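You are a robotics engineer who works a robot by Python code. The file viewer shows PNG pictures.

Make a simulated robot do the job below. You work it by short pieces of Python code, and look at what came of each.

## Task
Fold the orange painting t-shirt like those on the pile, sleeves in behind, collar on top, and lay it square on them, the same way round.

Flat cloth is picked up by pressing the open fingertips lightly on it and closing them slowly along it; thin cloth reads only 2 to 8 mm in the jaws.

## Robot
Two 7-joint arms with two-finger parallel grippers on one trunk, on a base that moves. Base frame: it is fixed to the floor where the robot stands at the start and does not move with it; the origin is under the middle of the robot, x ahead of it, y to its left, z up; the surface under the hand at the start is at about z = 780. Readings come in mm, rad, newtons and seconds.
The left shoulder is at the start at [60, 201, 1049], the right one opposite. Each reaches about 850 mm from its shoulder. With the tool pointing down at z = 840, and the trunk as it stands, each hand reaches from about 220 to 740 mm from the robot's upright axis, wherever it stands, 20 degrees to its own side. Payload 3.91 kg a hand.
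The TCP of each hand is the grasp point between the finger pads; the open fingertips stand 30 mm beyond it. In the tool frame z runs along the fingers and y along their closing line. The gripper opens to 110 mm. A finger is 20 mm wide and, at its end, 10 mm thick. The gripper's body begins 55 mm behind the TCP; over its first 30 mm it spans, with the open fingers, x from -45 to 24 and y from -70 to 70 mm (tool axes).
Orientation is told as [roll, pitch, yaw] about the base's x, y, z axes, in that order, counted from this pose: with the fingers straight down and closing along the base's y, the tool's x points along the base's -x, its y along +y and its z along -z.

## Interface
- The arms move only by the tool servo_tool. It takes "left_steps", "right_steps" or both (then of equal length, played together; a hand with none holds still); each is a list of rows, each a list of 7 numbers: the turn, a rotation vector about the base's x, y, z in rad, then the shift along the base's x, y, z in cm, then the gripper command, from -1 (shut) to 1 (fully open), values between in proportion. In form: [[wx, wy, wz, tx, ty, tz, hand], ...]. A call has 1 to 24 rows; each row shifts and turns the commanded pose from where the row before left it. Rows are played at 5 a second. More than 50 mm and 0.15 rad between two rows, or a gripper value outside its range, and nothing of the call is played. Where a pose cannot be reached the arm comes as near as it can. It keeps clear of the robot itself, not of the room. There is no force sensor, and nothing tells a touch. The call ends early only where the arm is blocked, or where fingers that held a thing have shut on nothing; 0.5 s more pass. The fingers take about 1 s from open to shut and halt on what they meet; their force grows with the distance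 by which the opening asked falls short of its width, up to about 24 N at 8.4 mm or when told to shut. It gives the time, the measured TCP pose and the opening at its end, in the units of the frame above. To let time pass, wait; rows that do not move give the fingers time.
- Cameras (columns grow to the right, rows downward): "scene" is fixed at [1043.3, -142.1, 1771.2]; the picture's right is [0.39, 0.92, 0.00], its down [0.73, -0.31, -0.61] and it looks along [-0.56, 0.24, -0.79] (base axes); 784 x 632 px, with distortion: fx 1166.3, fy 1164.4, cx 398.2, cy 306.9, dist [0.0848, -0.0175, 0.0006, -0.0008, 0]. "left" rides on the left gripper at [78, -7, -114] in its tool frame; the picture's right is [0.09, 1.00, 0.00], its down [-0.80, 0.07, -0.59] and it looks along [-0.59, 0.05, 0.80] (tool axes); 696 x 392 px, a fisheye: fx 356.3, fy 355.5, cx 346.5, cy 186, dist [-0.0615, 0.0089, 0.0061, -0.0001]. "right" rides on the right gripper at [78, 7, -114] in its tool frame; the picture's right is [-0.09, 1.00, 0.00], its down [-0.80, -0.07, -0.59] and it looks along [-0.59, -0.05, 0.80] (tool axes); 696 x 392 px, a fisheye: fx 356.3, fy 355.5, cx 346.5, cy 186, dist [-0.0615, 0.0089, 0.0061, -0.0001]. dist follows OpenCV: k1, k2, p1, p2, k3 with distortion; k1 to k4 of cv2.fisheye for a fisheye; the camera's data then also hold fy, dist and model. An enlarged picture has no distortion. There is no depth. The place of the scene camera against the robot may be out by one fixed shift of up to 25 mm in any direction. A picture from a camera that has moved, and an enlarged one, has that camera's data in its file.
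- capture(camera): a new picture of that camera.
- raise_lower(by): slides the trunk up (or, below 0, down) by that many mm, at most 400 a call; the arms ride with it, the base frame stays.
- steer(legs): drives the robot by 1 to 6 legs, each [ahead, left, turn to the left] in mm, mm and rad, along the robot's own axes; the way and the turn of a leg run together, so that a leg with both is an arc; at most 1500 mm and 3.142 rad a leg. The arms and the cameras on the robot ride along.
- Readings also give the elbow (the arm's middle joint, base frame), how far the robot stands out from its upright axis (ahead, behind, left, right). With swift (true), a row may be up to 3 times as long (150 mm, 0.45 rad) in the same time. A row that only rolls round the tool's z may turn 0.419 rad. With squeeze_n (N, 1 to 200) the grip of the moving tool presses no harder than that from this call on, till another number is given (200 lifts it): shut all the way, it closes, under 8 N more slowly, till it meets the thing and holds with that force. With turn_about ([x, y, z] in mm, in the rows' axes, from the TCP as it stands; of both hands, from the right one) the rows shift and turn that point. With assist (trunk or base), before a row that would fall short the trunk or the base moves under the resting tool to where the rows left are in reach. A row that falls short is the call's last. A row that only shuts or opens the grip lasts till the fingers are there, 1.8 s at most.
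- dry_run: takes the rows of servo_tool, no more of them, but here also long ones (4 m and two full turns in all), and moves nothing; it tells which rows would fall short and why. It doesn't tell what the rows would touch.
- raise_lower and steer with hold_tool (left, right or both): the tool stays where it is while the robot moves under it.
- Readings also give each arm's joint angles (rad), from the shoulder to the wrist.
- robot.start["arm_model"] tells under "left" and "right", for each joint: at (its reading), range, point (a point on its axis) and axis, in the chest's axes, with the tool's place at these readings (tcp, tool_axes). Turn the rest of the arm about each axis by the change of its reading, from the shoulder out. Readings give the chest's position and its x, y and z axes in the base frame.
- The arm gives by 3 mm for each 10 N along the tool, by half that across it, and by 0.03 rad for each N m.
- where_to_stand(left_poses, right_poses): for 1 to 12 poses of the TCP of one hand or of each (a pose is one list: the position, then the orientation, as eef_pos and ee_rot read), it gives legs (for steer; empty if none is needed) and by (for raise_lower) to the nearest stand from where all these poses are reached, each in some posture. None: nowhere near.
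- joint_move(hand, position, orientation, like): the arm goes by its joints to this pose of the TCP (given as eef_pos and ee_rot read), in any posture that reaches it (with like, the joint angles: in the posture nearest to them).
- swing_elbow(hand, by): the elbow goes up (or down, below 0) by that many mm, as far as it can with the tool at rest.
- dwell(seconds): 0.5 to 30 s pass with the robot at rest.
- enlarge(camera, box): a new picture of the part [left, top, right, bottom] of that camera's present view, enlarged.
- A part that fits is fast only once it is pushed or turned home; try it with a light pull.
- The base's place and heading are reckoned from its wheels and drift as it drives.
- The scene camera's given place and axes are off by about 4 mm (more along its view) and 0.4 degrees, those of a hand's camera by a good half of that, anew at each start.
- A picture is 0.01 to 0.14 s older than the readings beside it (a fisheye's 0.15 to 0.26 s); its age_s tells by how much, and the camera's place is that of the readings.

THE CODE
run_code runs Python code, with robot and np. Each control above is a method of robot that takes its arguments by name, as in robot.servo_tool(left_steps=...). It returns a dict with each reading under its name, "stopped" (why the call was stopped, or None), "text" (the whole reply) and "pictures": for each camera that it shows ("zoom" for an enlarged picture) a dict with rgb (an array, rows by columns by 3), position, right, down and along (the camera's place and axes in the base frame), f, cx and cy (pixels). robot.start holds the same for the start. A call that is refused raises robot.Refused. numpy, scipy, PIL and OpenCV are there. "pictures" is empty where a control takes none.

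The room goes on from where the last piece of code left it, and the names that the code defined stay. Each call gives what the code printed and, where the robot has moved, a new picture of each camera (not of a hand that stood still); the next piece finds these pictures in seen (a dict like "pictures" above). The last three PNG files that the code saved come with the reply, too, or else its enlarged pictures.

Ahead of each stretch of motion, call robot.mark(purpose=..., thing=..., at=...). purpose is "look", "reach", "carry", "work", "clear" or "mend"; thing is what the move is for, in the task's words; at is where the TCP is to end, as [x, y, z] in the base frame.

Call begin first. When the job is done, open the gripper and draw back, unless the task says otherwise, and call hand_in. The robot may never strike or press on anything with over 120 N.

Request:
begin()

```text
The code runs in /workdir/runs/start0.
clock: 0.0
left_eef_pos: [351.2, 274.4, 1078.5]
left_ee_rot: [0.0, 0.002, 0.0]
left_finger_gap: 110.0
left_joint angles: [-0.01, -0.023, 0.033, 1.894, -0.361, 1.306, 0.145]
left_elbow: [52.0, 317.0, 1367.0]
right_eef_pos: [442.6, -49.9, 1075.2]
right_ee_rot: [0.0, -0.002, 0.002]
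right_finger_gap: 110.0
right_joint angles: [-0.73, 0.499, -0.29, 1.525, -0.182, 1.295, 0.524]
right_elbow: [181.0, -202.0, 1365.0]
trunk travel left (down, up): [-493.0, 97.0]
robot x, y, heading: [1.1, 0.2, 0.001]
stands out: [490.0, 290.0, 380.0, 300.0]
chest position: [1.5, 0.6, 1049.0]
chest axes: [[1.0, 0.0, -0.0014], [0.0, 1.0, -0.0006], [0.0014, 0.0006, 1.0]]
at 0 s; pictures: scene, right, left
```

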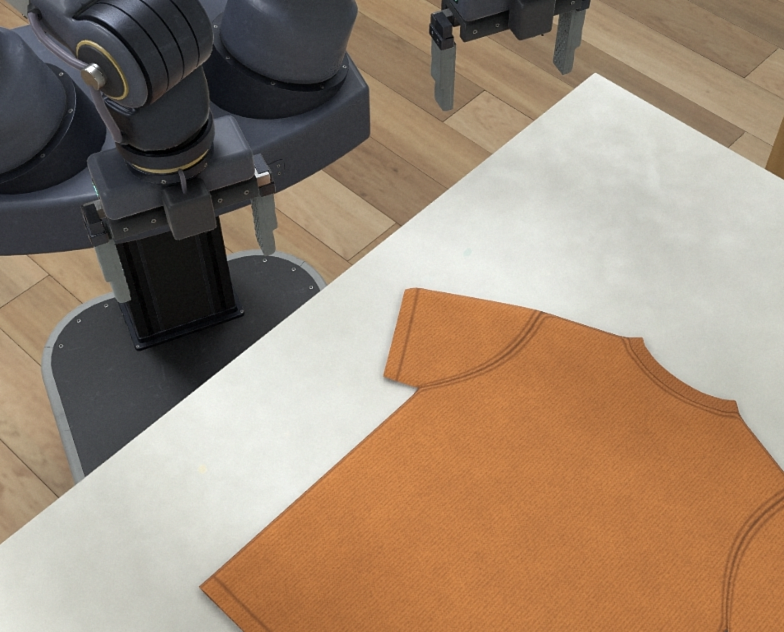

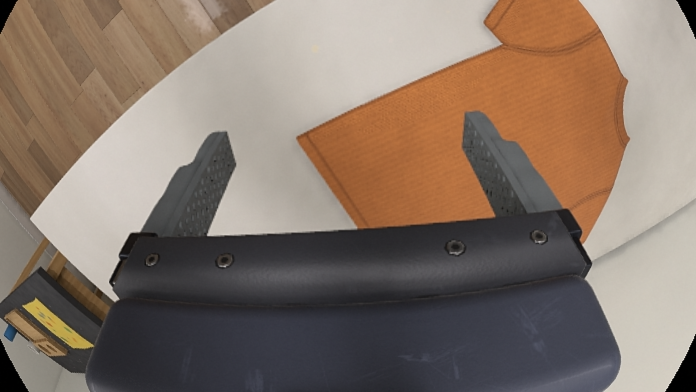

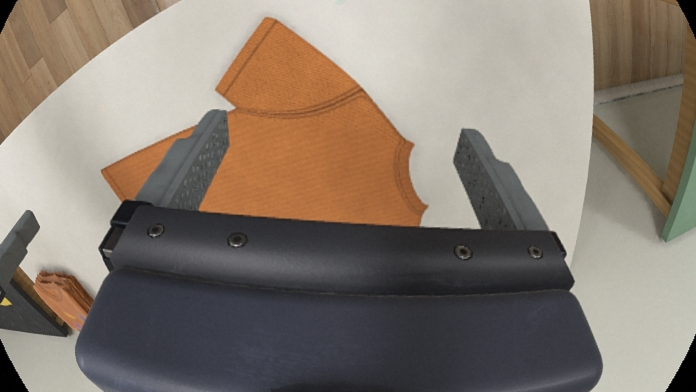

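```python
import numpy as np, cv2
from PIL import Image
s=robot.start
print(s.keys())
for k,v in s.items():
    if k not in('pictures','text'): print(k,v)
for c,p in s['pictures'].items():
    print(c,{k:(v if k!='rgb' else v.shape) for k,v in p.items()})
```

```text
dict_keys(['stopped', 'text', 'clock', 'left_eef_pos', 'left_ee_rot', 'left_finger_gap', 'left_joint angles', 'left_elbow', 'right_eef_pos', 'right_ee_rot', 'right_finger_gap', 'right_joint angles', 'right_elbow', 'trunk travel left (down, up)', 'robot x, y, heading', 'stands out', 'chest position', 'chest axes', 'pictures', 'arm_model'])
stopped None
clock 0.0
left_eef_pos [351.2, 274.4, 1078.5]
left_ee_rot [0.0, 0.002, 0.0]
left_finger_gap 110.0
left_joint angles [-0.01, -0.023, 0.033, 1.894, -0.361, 1.306, 0.145]
left_elbow [52.0, 317.0, 1367.0]
right_eef_pos [442.6, -49.9, 1075.2]
right_ee_rot [0.0, -0.002, 0.002]
right_finger_gap 110.0
right_joint angles [-0.73, 0.499, -0.29, 1.525, -0.182, 1.295, 0.524]
right_elbow [181.0, -202.0, 1365.0]
trunk travel left (down, up) [-493.0, 97.0]
robot x, y, heading [1.1, 0.2, 0.001]
stands out [490.0, 290.0, 380.0, 300.0]
chest position [1.5, 0.6, 1049.0]
chest axes [[1.0, 0.0, -0.0014], [0.0, 1.0, -0.0006], [0.0014, 0.0006, 1.0]]
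arm_model {'left': {'at': [-0.0096, -0.02356, 0.03351, 1.89438, -0.36216, 1.30481, 0.14573], 'range': [[-2.25147, 2.25147], [-1.46608, 2.05949], [-2.56563, 2.56563], [0.03491, 2.6529], [-2.86234, 2.86234], [-2.00713, 2.00713], [-3.00197, 3.00197]], 'point': [[58.8, 145.7, -150.8], [58.5, 200.8, 0.4], [56.0, 235.5, 95.7], [50.1, 316.5, 317.9], [145.5, 302.6, 291.7], [348.1, 273.0, 236.0], [348.1, 273.0, 166.0]], 'axis': [[-0.0013, 0.3424, 0.9396], [0.0101, 0.9395, -0.3423], [0.0249, -0.3425, -0.9392], [0.0435, 0.939, -0.3412], [-0.9548, 0.1396, 0.2624], [0.1448, 0.9895, 0.0006], [-0.0006, -0.0005, 1.0]], 'slides': [False, False, False, False, False, False, False], 'tcp': [348.2, 273.1, 31.0], 'tool_axes': [[-1.0, -0.0004, -0.0006], [-0.0004, 1.0, 0.0005], [0.0006, 0.0005, -1.0]]}, 'right': {'at': [-0.7299, 0.49969, -0.2899, 1.52489, -0.18134, 1.29573, 0.52377], 'range': [[-2.25147, 2.25147], [-1.46608, 2.05949], [-2.56563, 2.56563], [0.03491, 2.6529], [-2.86234, 2.86234], [-2.00713, 2.00713], [-3.00197, 3.00197]], 'point': [[58.8, -146.7, -151.0], [58.5, -202.0, 0.2], [94.6, -202.2, 95.0], [178.8, -202.5, 316.1], [262.0, -154.2, 289.4], [438.8, -51.5, 232.7], [439.1, -51.4, 162.7]], 'axis': [[0.0013, 0.3435, -0.9392], [-0.6672, 0.6999, 0.255], [0.3558, -0.0014, 0.9346], [-0.4523, 0.8749, 0.1735], [0.8333, 0.4838, -0.2674], [-0.5022, 0.8648, -0.0004], [0.004, 0.0019, -1.0]], 'slides': [False, False, False, False, False, False, False], 'tcp': [439.6, -51.1, 27.7], 'tool_axes': [[-1.0, -0.0024, -0.004], [-0.0024, 1.0, 0.0019], [0.004, 0.0019, -1.0]]}}
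scene {'position': array([1043.3, -142.1, 1771.2]), 'right': array([0.3938, 0.9192, 0.    ]), 'down': array([ 0.728 , -0.3119, -0.6106]), 'along': array([-0.5612,  0.2404, -0.792 ]), 'f': 1166.3, 'cx': 398.2, 'cy': 306.9, 'fy': 1164.4, 'dist': array([ 0.0848, -0.0175,  0.0006, -0.0008,  0.    ]), 'model': 'radial', 'age_s': 0.105, 'rgb': (632, 784, 3)}
right {'position': array([ 364.3,  -43.5, 1189.1]), 'right': array([0.0851, 0.9963, 0.0023]), 'down': array([ 0.8007, -0.0698,  0.5951]), 'along': array([ 0.593 , -0.0488, -0.8037]), 'f': 356.3, 'cx': 346.5, 'cy': 186.0, 'fy': 355.5, 'dist': array([-0.0615,  0.0089,  0.0061, -0.0001]), 'model': 'fisheye', 'age_s': 0.22, 'rgb': (392, 696, 3)}
left {'position': array([ 274.4,  267. , 1191.7]), 'right': array([-0.0888,  0.9961,  0.0013]), 'down': array([0.8025, 0.0708, 0.5924]), 'along': array([ 0.59  ,  0.0536, -0.8056]), 'f': 356.3, 'cx': 346.5, 'cy': 186.0, 'fy': 355.5, 'dist': array([-0.0615,  0.0089,  0.0061, -0.0001]), 'model': 'fisheye', 'age_s': 0.207, 'rgb': (392, 696, 3)}
at 0 s; pictures: none, as the robot has not moved
```

```python
def proj(p,P):
    P=np.asarray(P,float); sh=P.shape[:-1]; Q=P.reshape(-1,3)-np.asarray(p['position'])
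    x=Q@p['right']; y=Q@p['down']; z=Q@p['along']
    fy=p.get('fy',p['f']); d=p.get('dist',None); m=p.get('model',None)
    if m=='fisheye':
        r=np.hypot(x,y); th=np.arctan2(r,z); t2=th*th
        td=th*(1+d[0]*t2+d[1]*t2**2+d[2]*t2**3+d[3]*t2**4)
        a=x/np.maximum(r,1e-9)*td; b=y/np.maximum(r,1e-9)*td
        bad=th>1.45
    else:
        a=x/z;b=y/z; bad=z<=0
        if d is not None and m is not None:
            r2=a*a+b*b; k=1+d[0]*r2+d[1]*r2**2+d[4]*r2**3
            bad=bad|(r2>1.0)
            a,b=a*k+2*d[2]*a*b+d[3]*(r2+2*a*a), b*k+d[2]*(r2+2*b*b)+2*d[3]*a*b
    uv=np.stack([p['f']*a+p['cx'],fy*b+p['cy']],-1); uv[bad]=-1e4
    return uv.reshape(sh+(2,))
def ray(p,uv):
    uv=np.asarray(uv,float).reshape(-1,1,2)
    K=np.array([[p['f'],0,p['cx']],[0,p.get('fy',p['f']),p['cy']],[0,0,1.]])
    m=p.get('model',None)
    if m=='fisheye':
        d=p['dist']; a=(uv[:,0,0]-p['cx'])/p['f']; b=(uv[:,0,1]-p['cy'])/p['fy']
        td=np.hypot(a,b); th=td.copy()
        for i in range(30):
            t2=th*th; th=td/(1+d[0]*t2+d[1]*t2**2+d[2]*t2**3+d[3]*t2**4)
        v=np.stack([a/np.maximum(td,1e-9)*np.sin(th),b/np.maximum(td,1e-9)*np.sin(th),np.cos(th)],-1)
    else:
        n=cv2.undistortPoints(uv,K,np.asarray(p['dist'],float) if m else None)[:,0]
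        v=np.c_[n,np.ones(len(n))]
    R=np.array([p['right'],p['down'],p['along']])
    v=v@R
    return v/np.linalg.norm(v,axis=1,keepdims=True)
def onz(p,uv,z=780):
    v=ray(p,uv); o=np.asarray(p['position']); t=(z-o[2])/v[:,2]
    return o+v*t[:,None]
def tri(ps,uvs):
    A=np.zeros((3,3));b=np.zeros(3);L=[]
    for p,uv in zip(ps,uvs):
        v=ray(p,uv)[0]; M=np.eye(3)-np.outer(v,v); A+=M;b+=M@p['position'];L.append((M,p['position']))
    X=np.linalg.solve(A,b)
    return X,[float(np.linalg.norm(M@(X-o))) for M,o in L]
def ortho(p,x0,x1,y0,y1,z=780,s=1.0,grid=100):
    # up = +x, left = +y
    xs=np.arange(x1,x0,-s); ys=np.arange(y1,y0,-s)
    X,Y=np.meshgrid(xs,ys,indexing='ij')
    uv=proj(p,np.stack([X,Y,np.full_like(X,z,dtype=float)],-1)).astype(np.float32)
    im=cv2.remap(np.ascontiguousarray(p['rgb']),uv[...,0],uv[...,1],cv2.INTER_CUBIC)
    if grid:
        ov=im.copy()
        for x in np.arange(np.ceil(x0/grid)*grid,x1,grid):
            r=int(round((x1-x)/s)); cv2.line(ov,(0,r),(im.shape[1],r),(0,0,255),1); cv2.putText(im,str(int(x)),(2,r-2),0,0.4,(255,0,0),1);cv2.putText(ov,str(int(x)),(2,r-2),0,0.4,(255,0,0),1)
        for y in np.arange(np.ceil(y0/grid)*grid,y1,grid):
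            c=int(round((y1-y)/s)); cv2.line(ov,(c,0),(c,im.shape[0]),(0,0,255),1); cv2.putText(im,str(int(y)),(c+2,12),0,0.4,(255,0,0),1);cv2.putText(ov,str(int(y)),(c+2,12),0,0.4,(255,0,0),1)
        im=cv2.addWeighted(im,0.7,ov,0.3,0)
    return im
def save(im,n): Image.fromarray(im).save(n)
P0=s['pictures']
for c in P0: save(ortho(P0[c],100,1500,-1200,800,s=2.0),c+'_o.png')
```

```text
at 0 s; pictures: scene_o.png, right_o.png, left_o.png
```

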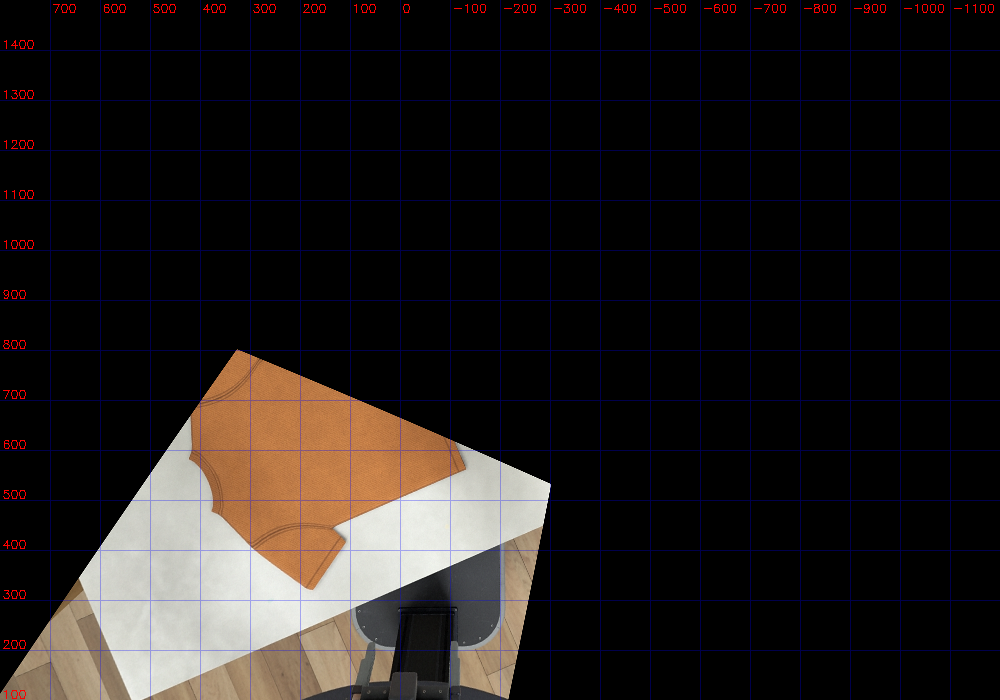

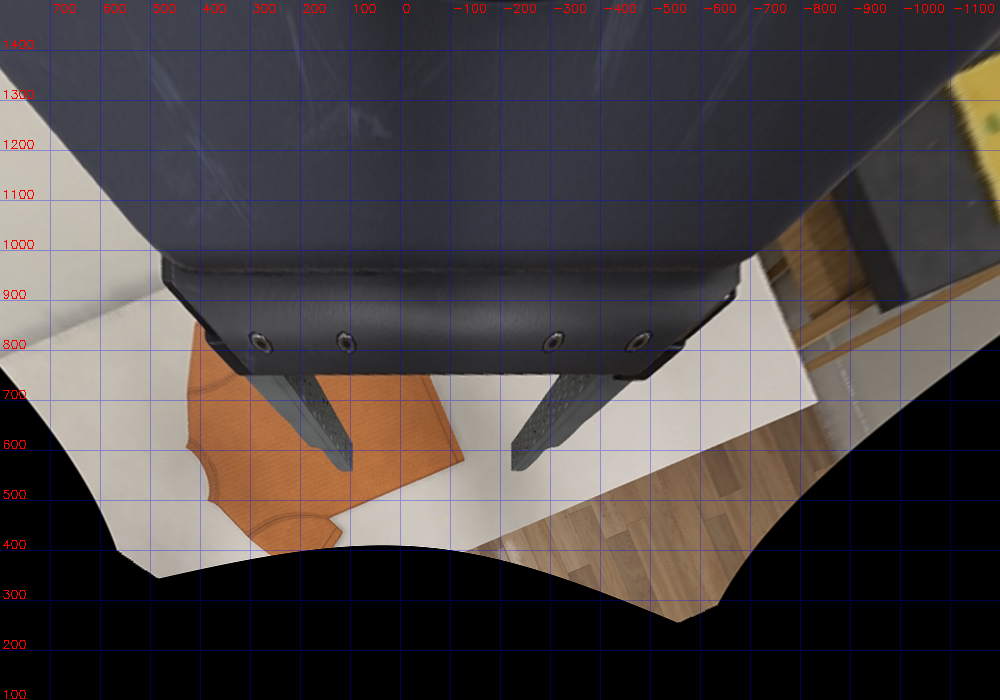

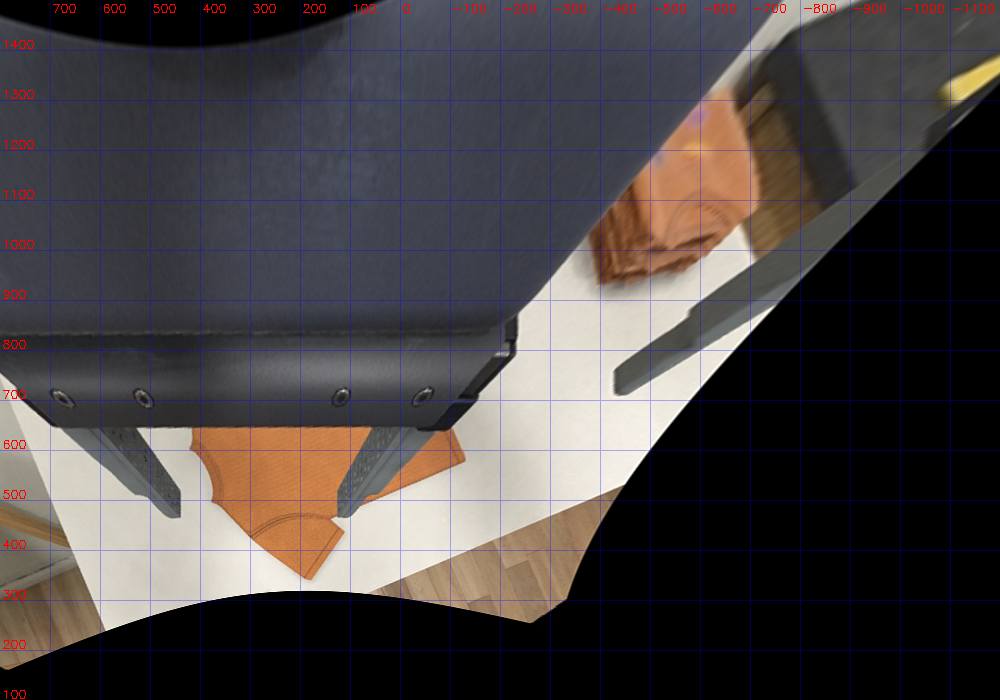

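```python
r=robot.enlarge(camera='left',box=[10,245,130,355]); Z1=r['pictures']['zoom']; save(Z1['rgb'],'z1.png'); print({k:v for k,v in Z1.items() if k!='rgb'},Z1['rgb'].shape)
r=robot.enlarge(camera='scene',box=[580,290,784,460]); Z2=r['pictures']['zoom']; save(Z2['rgb'],'z2.png')
r=robot.enlarge(camera='right',box=[440,0,696,270]); Z3=r['pictures']['zoom']; save(Z3['rgb'],'z3.png')
```

```text
{'position': array([ 274.4,  267. , 1191.7]), 'right': array([-0.0888,  0.9961,  0.0013]), 'down': array([0.8025, 0.0708, 0.5924]), 'along': array([ 0.59  ,  0.0536, -0.8056]), 'f': 636.9, 'cx': 1158.3, 'cy': -6.8, 'age_s': 0.207} (696, 696, 3)
at 0 s; pictures: z1.png, z2.png, z3.png
```

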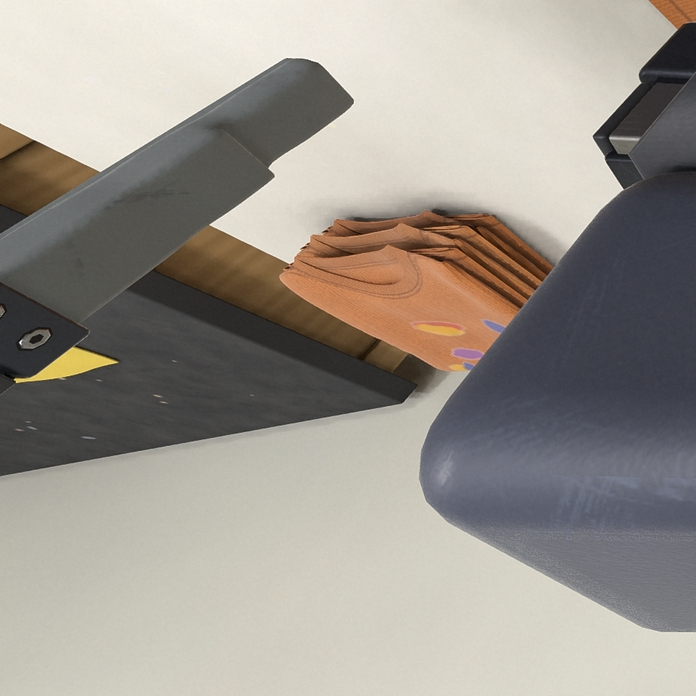

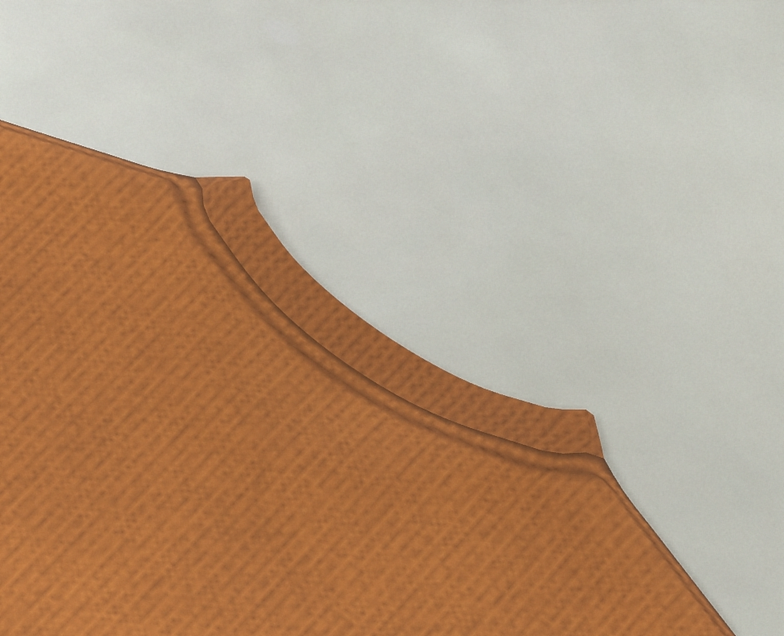

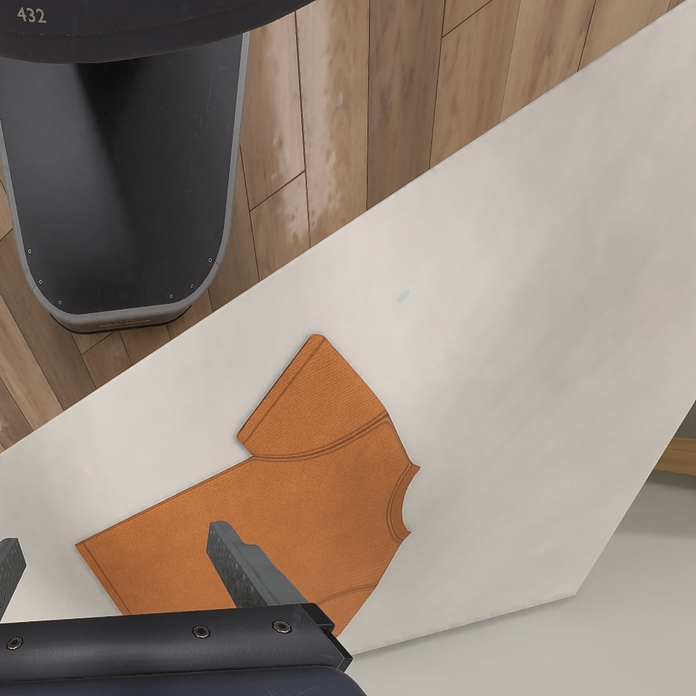

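```python
r=robot.enlarge(camera='left',box=[28,265,100,337]); Z4=r['pictures']['zoom']; save(Z4['rgb'],'z1.png'); 
r=robot.enlarge(camera='right',box=[0,0,300,300]); Z5=r['pictures']['zoom']; save(Z5['rgb'],'z2.png')
r=robot.enlarge(camera='left',box=[430,0,696,270]); Z6=r['pictures']['zoom']; save(Z6['rgb'],'z3.png')
```

```text
at 0 s; pictures: z1.png, z2.png, z3.png
```

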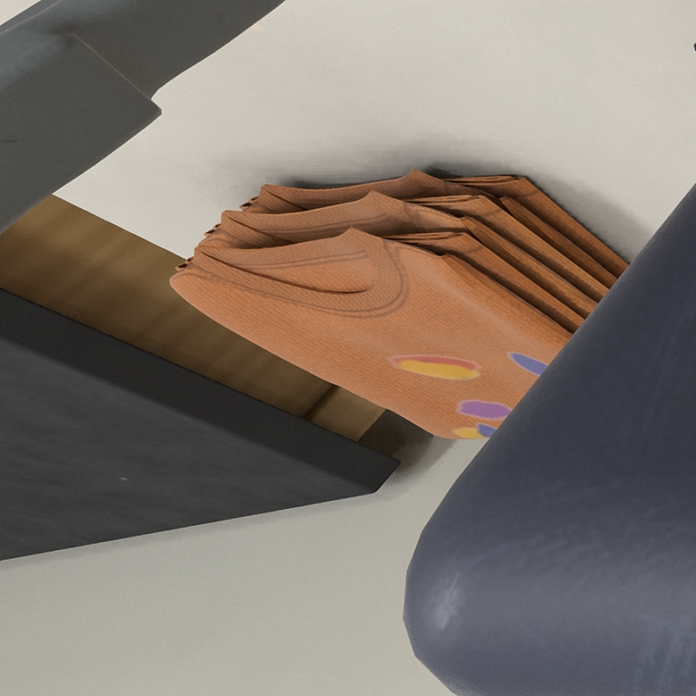

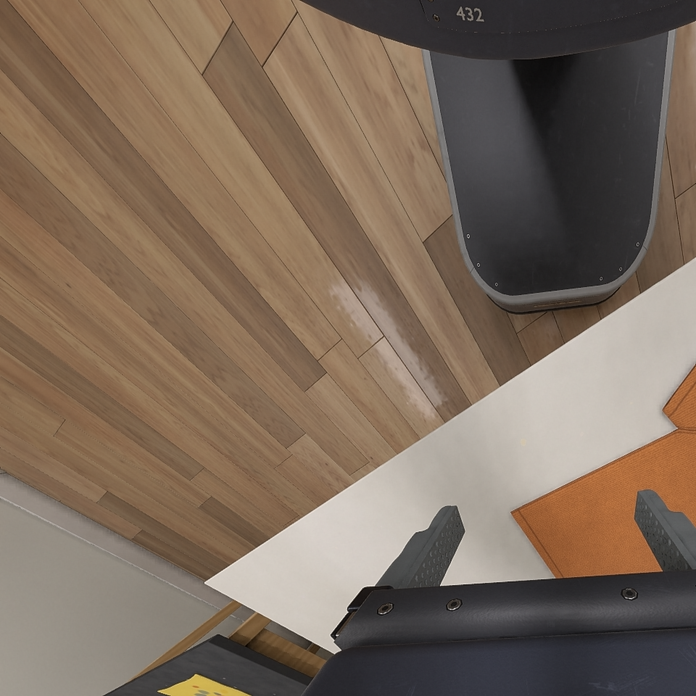

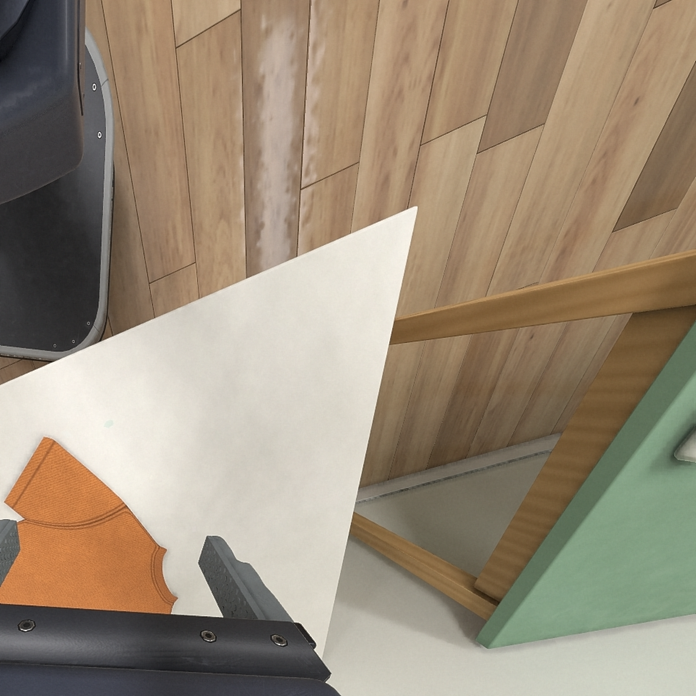

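```python
def crop(im,c,r=20,k=8):
    x,y=int(c[0]),int(c[1]); pad=cv2.copyMakeBorder(im,r,r,r,r,0)
    return cv2.resize(pad[y:y+2*r,x:x+2*r],None,fx=k,fy=k,interpolation=cv2.INTER_CUBIC)
L=P0['left'];R=P0['right'];S=P0['scene']
feat={'hem':[(101,170),(296,137),(199,587)],'cuffA':[(216,90),(484,22),(384,378)],'pit':[(237,106),(502,43),(418,388)],'colN':[(414,145),(628,80),(642,338)],'colF':[(428,206),(630,139),(735,401)]}
for k,(a,b,c) in feat.items():
    X,e=tri([L,R],[a,b]); print(k,X.round(1),np.round(e,1),'L',onz(L,a)[0].round(1),'R',onz(R,b)[0].round(1),'S',onz(S,c)[0].round(1))
print('table corner L',onz(Z6,(416,206)),onz(S,(596,73)),'R',onz(Z5,(204,582)),'far left',onz(Z3,(578,595)), 'far edge',onz(Z3,(360,655)))
print('edge',onz(Z3,[(0,456),(690,0)]),onz(Z5,[(695,258)]))
print('base front', onz(Z5,[(550,312),(500,308),(610,298),(452,215),(668,200)],z=200))
print('base front', onz(S,[(135,348),(245,314),(42,355),(260,250)],z=200))
print(tri([Z5,Z6],[(660,250),(88,355)]))
```

```text
hem [ 579.5 -127.7  780.2] [0.7 0.7] L [ 578.9 -127.8  780. ] R [ 580.4 -127.6  780. ] S [ 563.2 -131.3  780. ]
cuffA [435.8 115.1 784.1] [0.3 0.3] L [437.7 113.6 780. ] R [436.3 116.6 780. ] S [419.9 109.1 780. ]
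pit [461.3 141.9 780.1] [1.3 1.3] L [460.  141.7 780. ] R [462.6 142.5 780. ] S [444.9 136.2 780. ]
colN [496.  377.  787.8] [0.6 0.6] L [499.5 378.9 780. ] R [499.2 385.6 780. ] S [479.4 377.4 780. ]
colF [600.7 420.7 786.7] [2.5 2.5] L [602.9 422.2 780. ] R [607.5 430.8 780. ] S [583.8 422.5 780. ]
table corner L [[117.15195122 536.85549343 780.        ]] [[ 96.05435333 535.32724047 780.        ]] R [[ 695.95711616 -831.80394366  780.        ]] far left [[776.11352946 832.53741757 780.        ]] far edge [[928.54625909 489.78357889 780.        ]]
edge [[ 434.49864341 -207.45211186  780.        ]
 [ 178.34763799  393.46141429  780.        ]] [[290.94739413 124.86843984 780.        ]]
base front [[ 259.18709012  -23.87459522  200.        ]
 [ 238.71459757 -165.01040731  200.        ]
 [ 244.53235792  145.80927399  200.        ]
 [  63.18808489 -249.73974756  200.        ]
 [  84.67630142  274.41412048  200.        ]]
base front [[-162.15621749  -97.61375353  200.        ]
 [-158.06232211   90.85554904  200.        ]
 [-208.04681443 -239.63422689  200.        ]
 [-282.82884252  160.6742811   200.        ]]
(array([220.19219292, 203.81038463, 419.38086856]), [11.65494889041867, 11.654948890418718])
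at 0 s; pictures: none, as the robot has not moved
```

```python
TH=np.radians(22.9); U=np.array([np.cos(TH),np.sin(TH),0]); V=np.array([-np.sin(TH),np.cos(TH),0]); Zh=np.array([0,0,1.])
RT=np.stack([U,V,Zh],1)
def W(u,v,z): return RT@np.array([u,v,z],float)
def T(P): return np.asarray(P)@RT
def tcam(p,shift=(0,0,0)):
    q=dict(p); q['position']=T(np.asarray(p['position'])+np.array(shift))
    for k in('right','down','along'): q[k]=T(p[k])
    return q
SH=(17.5,4.5,0)
St=tcam(S,SH); Lt=tcam(L); Rt=tcam(R)
save(ortho(St,280,1060,-450,300,z=783,s=1.0,grid=50),'a.png')
Z4t=tcam(Z4)
for z in (840,850,860,870):
    q=onz(Z4t,[(352,229),(197,249),(440,253),(170,280),(455,438)],z)
    print(z,q[:,:2].round(0).tolist(),np.linalg.norm(q[0]-q[1]).round())
print(onz(Z4t,[(527,178),(628,262),(415,170),(262,185)],785).round())
save(ortho(Z4t,600,1050,-1050,-600,z=855,s=0.6,grid=50),'b.png')
# chest front lower edge
for z in (780,800,820,840,860,880):
    print(z,onz(Z5,[(560,58)],z).round(),onz(S,[(230,197),(368,135)],z).round()+[17,4,0])
for z in (100,150,200,250):
    print(z,onz(Z5,[(550,312),(550,300)],z).round(),onz(Z6,[(20,358),(108,290)],z).round())
```

```text
840 [[663.0, -739.0], [650.0, -846.0], [697.0, -714.0], [669.0, -897.0], [880.0, -929.0]] 107.0
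850 [[654.0, -714.0], [642.0, -818.0], [688.0, -690.0], [660.0, -868.0], [865.0, -899.0]] 104.0
860 [[646.0, -689.0], [634.0, -790.0], [678.0, -666.0], [651.0, -838.0], [850.0, -869.0]] 101.0
870 [[637.0, -664.0], [625.0, -762.0], [668.0, -642.0], [642.0, -809.0], [835.0, -838.0]] 98.0
[[ 704. -715.  785.]
 [ 799. -735.  785.]
 [ 676. -775.  785.]
 [ 657. -883.  785.]]
780 [[167. -15. 780.]] [[134.  48. 780.]
 [102. 233. 780.]]
800 [[177. -16. 800.]] [[153.  44. 800.]
 [121. 225. 800.]]
820 [[186. -18. 820.]] [[171.  40. 820.]
 [141. 218. 820.]]
840 [[196. -19. 840.]] [[190.  36. 840.]
 [160. 210. 840.]]
860 [[206. -21. 860.]] [[209.  33. 860.]
 [179. 203. 860.]]
880 [[215. -22. 880.]] [[227.  29. 880.]
 [199. 195. 880.]]
100 [[249. -22. 100.]
 [221. -20. 100.]] [[239. -27. 100.]
 [ 69. 234. 100.]]
150 [[254. -23. 150.]
 [228. -21. 150.]] [[241. -13. 150.]
 [ 78. 236. 150.]]
200 [[259. -24. 200.]
 [234. -22. 200.]] [[242.   0. 200.]
 [ 88. 237. 200.]]
250 [[265. -25. 250.]
 [241. -23. 250.]] [[244.  14. 250.]
 [ 97. 239. 250.]]
at 0 s; pictures: a.png, b.png
```

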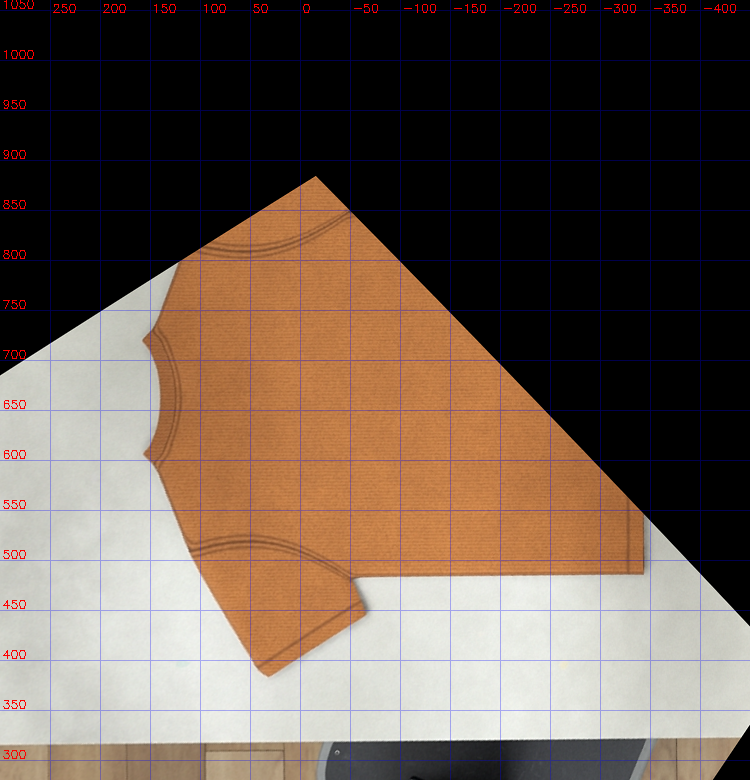

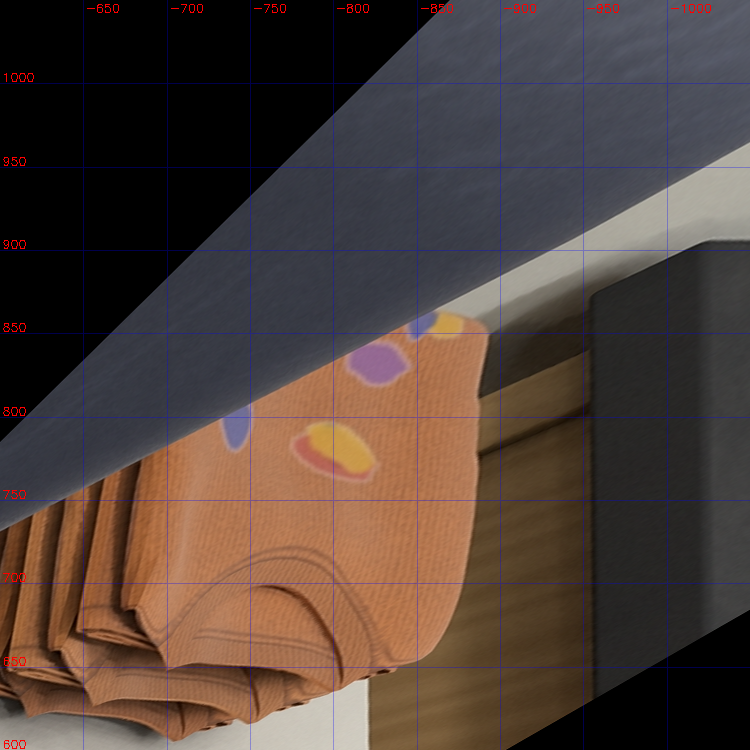

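```python
from scipy.spatial.transform import Rotation as Rot, Slerp
R0=np.diag([-1.,1,-1])
state={}
def upd(r):
    for k,v in r.items():
        if k not in('pictures','text'): state[k]=v
    return r
upd(s)
def rpy2R(e): return Rot.from_euler('xyz',e).as_matrix()
def pose(h):  # table frame: position, rotation (relative to the down pose)
    return T(state[h+'_eef_pos']), RT.T@rpy2R(state[h+'_ee_rot'])
def base():
    x,y,a=state['robot x, y, heading']; return T([x,y,0])[:2], np.degrees(a-TH)
def show():
    for h in('left','right'):
        p,Rm=pose(h); print(h,p.round(1),'rpy',Rot.from_matrix(Rm).as_euler('xyz',degrees=True).round(1),'gap',state[h+'_finger_gap'],'elbow',T(state[h+'_elbow']).round())
    print('base',base(),'chest z',state['chest position'][2],'stopped',state['stopped'],'t',state['clock'])
def leg_to(u,v,deg):
    x,y,a=state['robot x, y, heading']; d=W(u,v,0)[:2]-[x,y]; da=TH+np.radians(deg)-a
    m=a+da/2; c,s_=np.cos(m),np.sin(m); k=np.sinc(da/2/np.pi)
    return [float((c*d[0]+s_*d[1])/k),float((-s_*d[0]+c*d[1])/k),float(da)]
lg=leg_to(60,-165,0); print(lg)
robot.mark(purpose='reach',thing='orange painting t-shirt',at=W(502,-215,1075).round().tolist())
r=upd(robot.steer(legs=[lg])); print(r['text']); show()
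```

```text
[90.96905252452054, -150.82521246652885, 0.39868039870670147]
clock: 2.1
left_eef_pos: [333.0, 263.8, 1078.4]
left_ee_rot: [-0.002, 0.003, 0.401]
left_finger_gap: 110.0
left_joint angles: [-0.009, -0.023, 0.033, 1.894, -0.361, 1.306, 0.145]
left_elbow: [41.0, 186.0, 1367.0]
right_eef_pos: [543.9, 1.3, 1075.2]
right_ee_rot: [0.0, 0.0, 0.405]
right_finger_gap: 110.0
right_joint angles: [-0.73, 0.501, -0.29, 1.524, -0.182, 1.297, 0.524]
right_elbow: [362.0, -241.0, 1365.0]
trunk travel left (down, up): [-493.0, 97.0]
robot x, y, heading: [117.2, -125.0, 0.401]
stands out: [490.0, 290.0, 380.0, 300.0]
chest position: [118.2, -124.9, 1049.0]
chest axes: [[0.9203, 0.3911, -0.0014], [-0.3911, 0.9203, -0.0006], [0.001, 0.0011, 1.0]]
left [ 409.4  113.4 1078.4] rpy [-0.1  0.2  0.1] gap 110.0 elbow [ 110.  155. 1367.]
right [ 501.5 -210.4 1075.2] rpy [0.  0.  0.3] gap 110.0 elbow [ 240. -363. 1365.]
base (array([  59.32243576, -160.75350265]), np.float64(0.07560758474601233)) chest z 1049.0 stopped None t 2.1
at 2 s; pictures: scene, right, left
```

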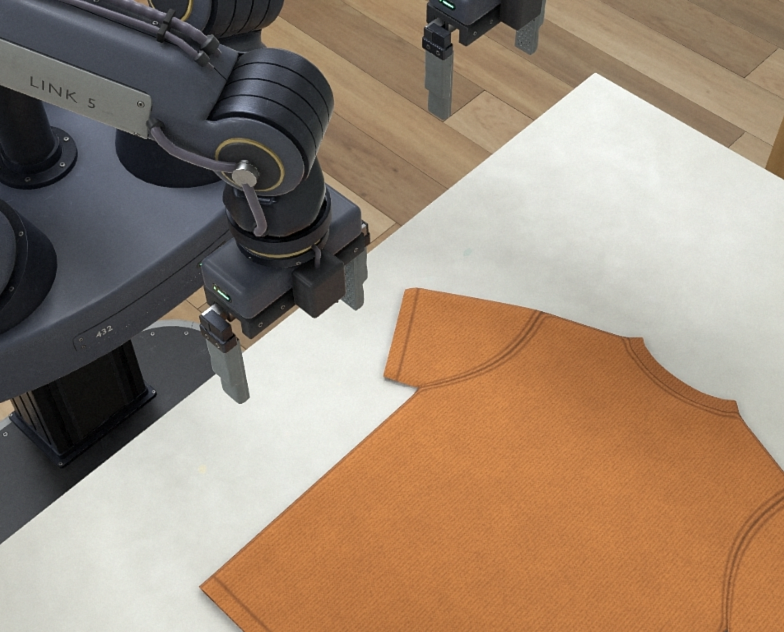

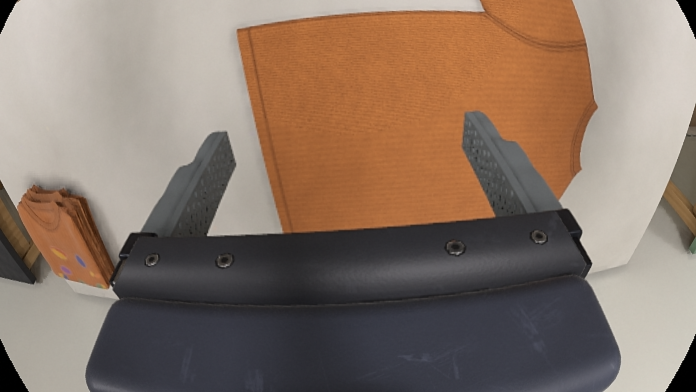

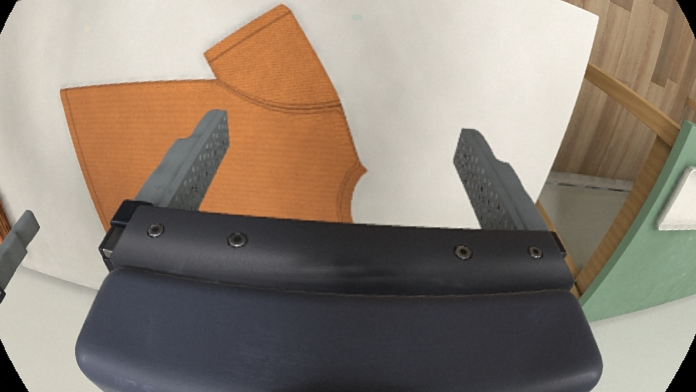

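```python
P1=dict(seen)
r=robot.enlarge(camera='right',box=[12,178,122,294]); Z7=r['pictures']['zoom']; save(Z7['rgb'],'z1.png'); Z7t=tcam(Z7)
save(ortho(Z7t,600,1050,-1050,-600,z=835,s=0.6,grid=50),'b.png')
save(ortho(tcam(P1['right']),280,1060,-450,300,z=783,s=1.0,grid=50),'a.png')
```

```text
at 2 s; pictures: z1.png, b.png, a.png
```

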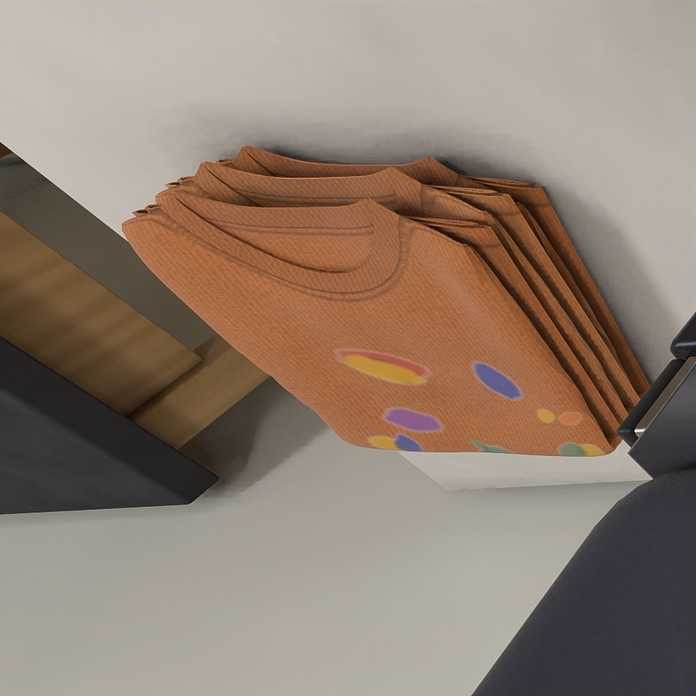

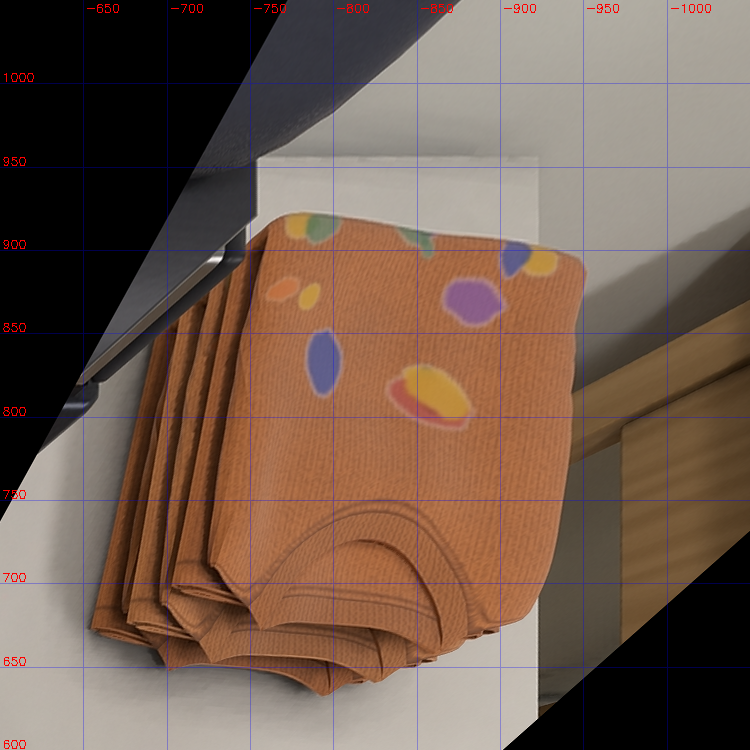

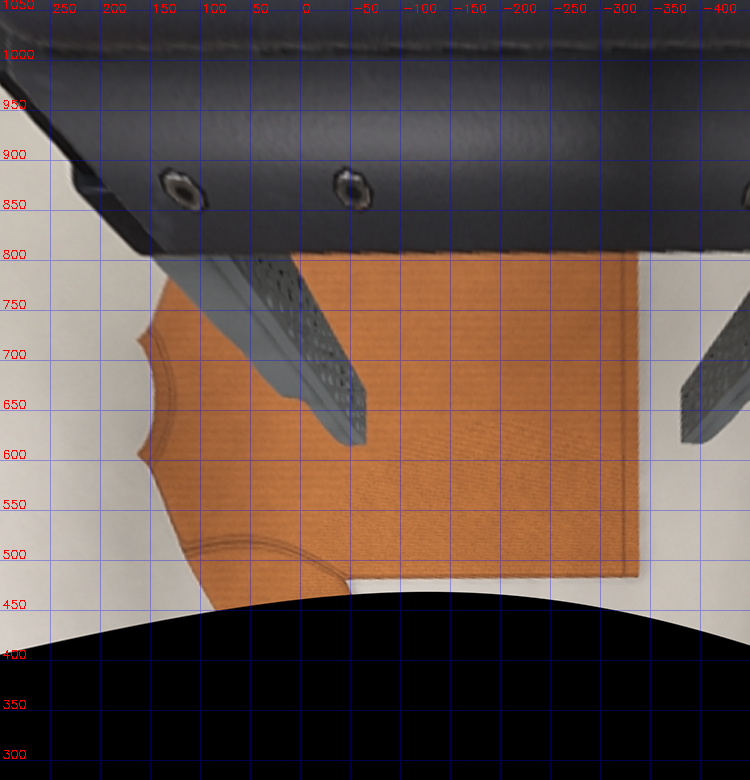

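```python
for k,a,b in [('neckL',(352,229),(369,198)),('neckR',(197,249),(165,190)),('shL',(440,253),(467,244)),('purple',(484,410),(414,420)),('yellow',(434,366),(383,367)),('botL',(527,178),(543,186)),('neck3L',(415,170),(429,156)),('neck3R',(264,185),(246,146)),('neck2L',(373,190),(391,167)),('hem1',(466,235),(490,226))]:
    X,e=tri([Z4t,Z7t],[a,b]); print(k,X.round(1),np.round(e,1))
for z in (825,830,835):
    q=onz(Z7t,[(369,198),(165,190),(467,244),(123,225),(345,441),(612,452)],z); print(z,q[:,:2].round().tolist(),np.linalg.norm(q[0]-q[1]).round(),np.linalg.norm(q[2]-q[3]).round(),np.linalg.norm(q[4]-q[5]).round())
print(onz(Z7t,[(543,186),(652,385),(447,489),(0,142)],782).round())
```

```text
neckL [ 671.8 -758.1  833.1] [2.1 2.1]
neckR [ 659.4 -872.9  830.6] [1.1 1.1]
shL [ 700.  -712.3  842.5] [3.8 3.8]
purple [ 848.6 -854.3  847.5] [3.2 3.2]
yellow [ 797.7 -840.1  843.7] [3.5 3.5]
botL [ 704.9 -713.7  786.3] [1.9 1.9]
neck3L [ 672.9 -761.3  791.5] [2.1 2.1]
neck3R [ 655.3 -863.8  792.6] [2.7 2.7]
neck2L [ 666.  -762.5  810.3] [2.7 2.7]
hem1 [ 700.8 -709.8  829. ] [2. 2.]
825 [[680.0, -772.0], [664.0, -884.0], [719.0, -740.0], [687.0, -933.0], [902.0, -972.0], [933.0, -780.0]] 113.0 196.0 194.0
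830 [[676.0, -764.0], [661.0, -874.0], [715.0, -733.0], [684.0, -923.0], [896.0, -961.0], [926.0, -772.0]] 112.0 193.0 192.0
835 [[673.0, -756.0], [658.0, -865.0], [711.0, -726.0], [680.0, -913.0], [889.0, -951.0], [919.0, -764.0]] 110.0 190.0 189.0
[[  710.  -720.   782.]
 [  909.  -763.   782.]
 [ 1035. -1029.   782.]
 [  649. -1030.   782.]]
at 2 s; pictures: none, as the robot has not moved
```

```python
def RR(yaw=0,tu=0,tv=0):
    # yaw about z, then lean: tu = top of the hand leans to +u, tv = to +v (degrees)
    return Rot.from_rotvec(np.radians([-tv,tu,0])).as_matrix()@Rot.from_euler('z',yaw,degrees=True).as_matrix()
cmd={}
def sync():
    for h in('left','right'):
        p,Rm=pose(h); cmd[h]=[p,Rm,cmd[h][2] if h in cmd else 110.]
sync()
def g2c(g): return float(np.clip(g/55-1,-1,1))
def rows(h,path):
    p,Rm,g=cmd[h]; out=[]
    for q,Q,gg in path:
        w=RT@Rot.from_matrix(Q@Rm.T).as_rotvec(); d=RT@(np.asarray(q,float)-p)/10
        out.append([*map(float,w),*map(float,d),g2c(gg)]); p,Rm=np.asarray(q,float),Q
    return out
def ease(n,k=0.6):
    t=np.arange(1,n+1)/n; return (1-k)*t+k*(0.5-0.5*np.cos(np.pi*t))
def line(a,b,n,k=0.6,ctrl=None):
    sl=Slerp([0,1],Rot.from_matrix([a[1],b[1]])); out=[]
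    for t in ease(n,k):
        t=min(t,1.0); A=np.asarray(a[0],float);B=np.asarray(b[0],float)
        p=A+(B-A)*t if ctrl is None else (1-t)**2*A+2*t*(1-t)*np.asarray(ctrl,float)+t*t*B
        out.append((p,sl(t).as_matrix(),a[2]+(b[2]-a[2])*t))
    return out
def kw(left,right):
    k={}
    if left is not None:k['left_steps']=rows('left',left)
    if right is not None:k['right_steps']=rows('right',right)
    return k
def dry(left=None,right=None):
    r=robot.dry_run(**kw(left,right)); print(r['text']); return r
def go(left=None,right=None,**o):
    r=upd(robot.servo_tool(**kw(left,right),**o))
    for h,pa in(('left',left),('right',right)):
        if pa is not None:
            cmd[h]=[np.asarray(pa[-1][0],float),pa[-1][1],pa[-1][2]]
            p,Rm=pose(h); print(h,'err',(p-cmd[h][0]).round(1),'ang',np.degrees(Rot.from_matrix(Rm@cmd[h][1].T).as_rotvec()).round(1),'at',p.round(1),'gap',state[h+'_finger_gap'])
    if r['stopped']: print('STOPPED',r['stopped'],r['text'])
    return r
def mark(purpose,thing,p): robot.mark(purpose=purpose,thing=thing,at=W(*p).round().tolist())
SHIRT='orange painting t-shirt'
pl=line(cmd['left'],([424,20,850],RR(-90),34),15,ctrl=[424,20,990])
pr=line(cmd['right'],([505,-324,850],RR(90),32),15,ctrl=[505,-324,990])
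r=dry(pl,pr)
```

```text
every row is in reach
at 2 s; pictures: scene
```

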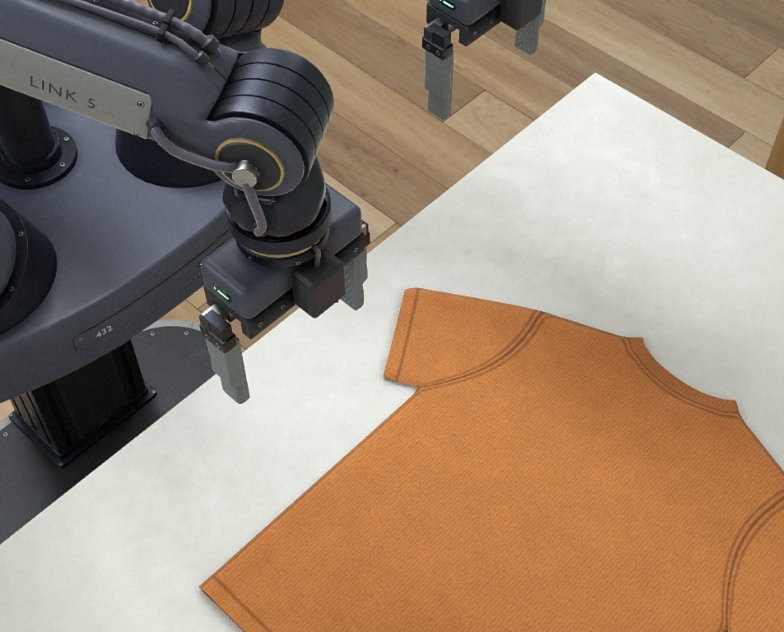

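```python
mark('reach',SHIRT,[424,20,850])
r=go(pl,pr); show()
```

```text
left err [-0.9 -0.8  0.8] ang [0.1 0.  0.2] at [423.1  19.2 850.8] gap 33.0
right err [-1.2 -0.5  0.4] ang [ 0.2 -0.  -0.2] at [ 503.8 -324.5  850.4] gap 31.0
left [423.1  19.2 850.8] rpy [  0.    0.1 -89.8] gap 33.0 elbow [ 299.  140. 1317.]
right [ 503.8 -324.5  850.4] rpy [ 0.  -0.2 89.8] gap 31.0 elbow [ 336. -421. 1303.]
base (array([  59.26922962, -160.62247172]), np.float64(0.07560758474601233)) chest z 1049.0 stopped None t 6.5
at 7 s; pictures: scene, right, left
```

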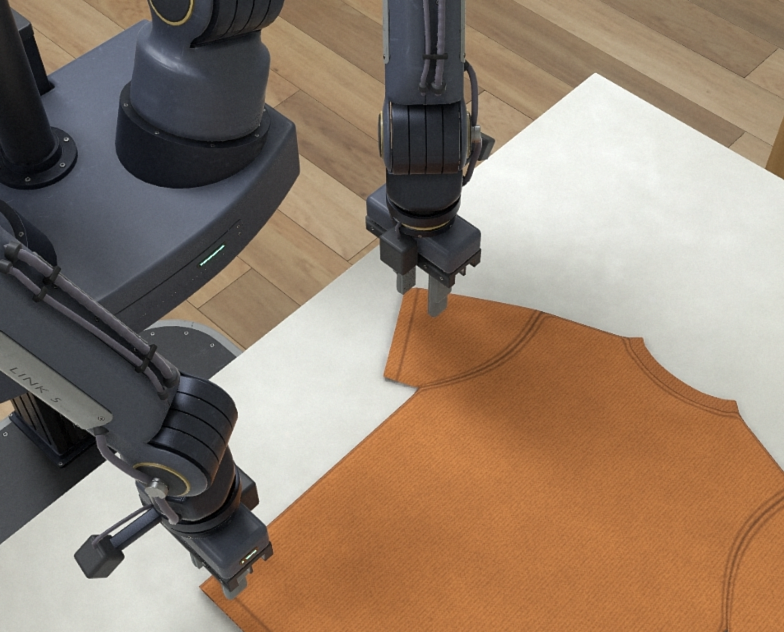

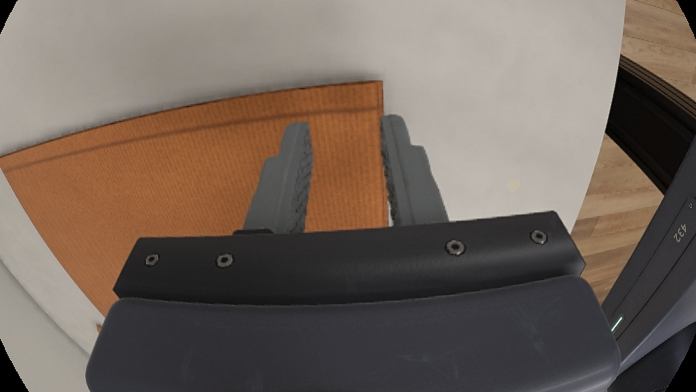

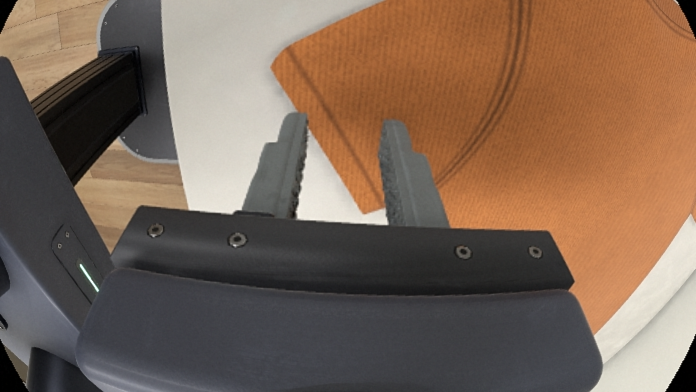

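```python
P2=dict(seen)
def zoom(cam,box,n=None):
    z=robot.enlarge(camera=cam,box=box)['pictures']['zoom']
    if n: save(z['rgb'],n)
    return tcam(z,SH if cam=='scene' else (0,0,0))
r2=tcam(P2['right']); l2=tcam(P2['left']); r1=tcam(P1['right']); l1=tcam(P1['left'])
print('hem',tri([r1,r2],[(237,29),(382,81)]),tri([r1,r2,l1],[(237,29),(382,81),(61,89)]))
print('cuff',tri([l1,l2],[(204,54),(364,213)]))
print(onz(r2,[(382,81),(0,156)],783),onz(l2,[(364,213),(271,68)],783))
a=ortho(r2,440,900,-400,-150,z=783,s=0.6,grid=50); b=ortho(l2,350,810,-100,180,z=783,s=0.6,grid=50)
save(np.hstack([b,a]),'a.png')
zr=zoom('right',[270,50,430,210],'z1.png'); zl=zoom('left',[250,40,430,220],'z2.png')
```

```text
hem (array([ 483.13261626, -336.69283013,  784.05530467]), [0.0975366796257949, 0.09753667962570776]) (array([ 483.04799486, -336.45766827,  782.00336395]), [0.9435405338400948, 0.47771085733516494, 0.6639125640335112])
cuff (array([444.36421147, -60.83670823, 780.62063878]), [1.7025232538790234, 1.702523253879013])
[[ 482.96323793 -336.33780193  783.        ]
 [ 838.51855931 -334.84784679  783.        ]] [[442.41146813 -57.84829426 783.        ]
 [381.31709603  37.70715881 783.        ]]
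at 7 s; pictures: a.png, z1.png, z2.png
```

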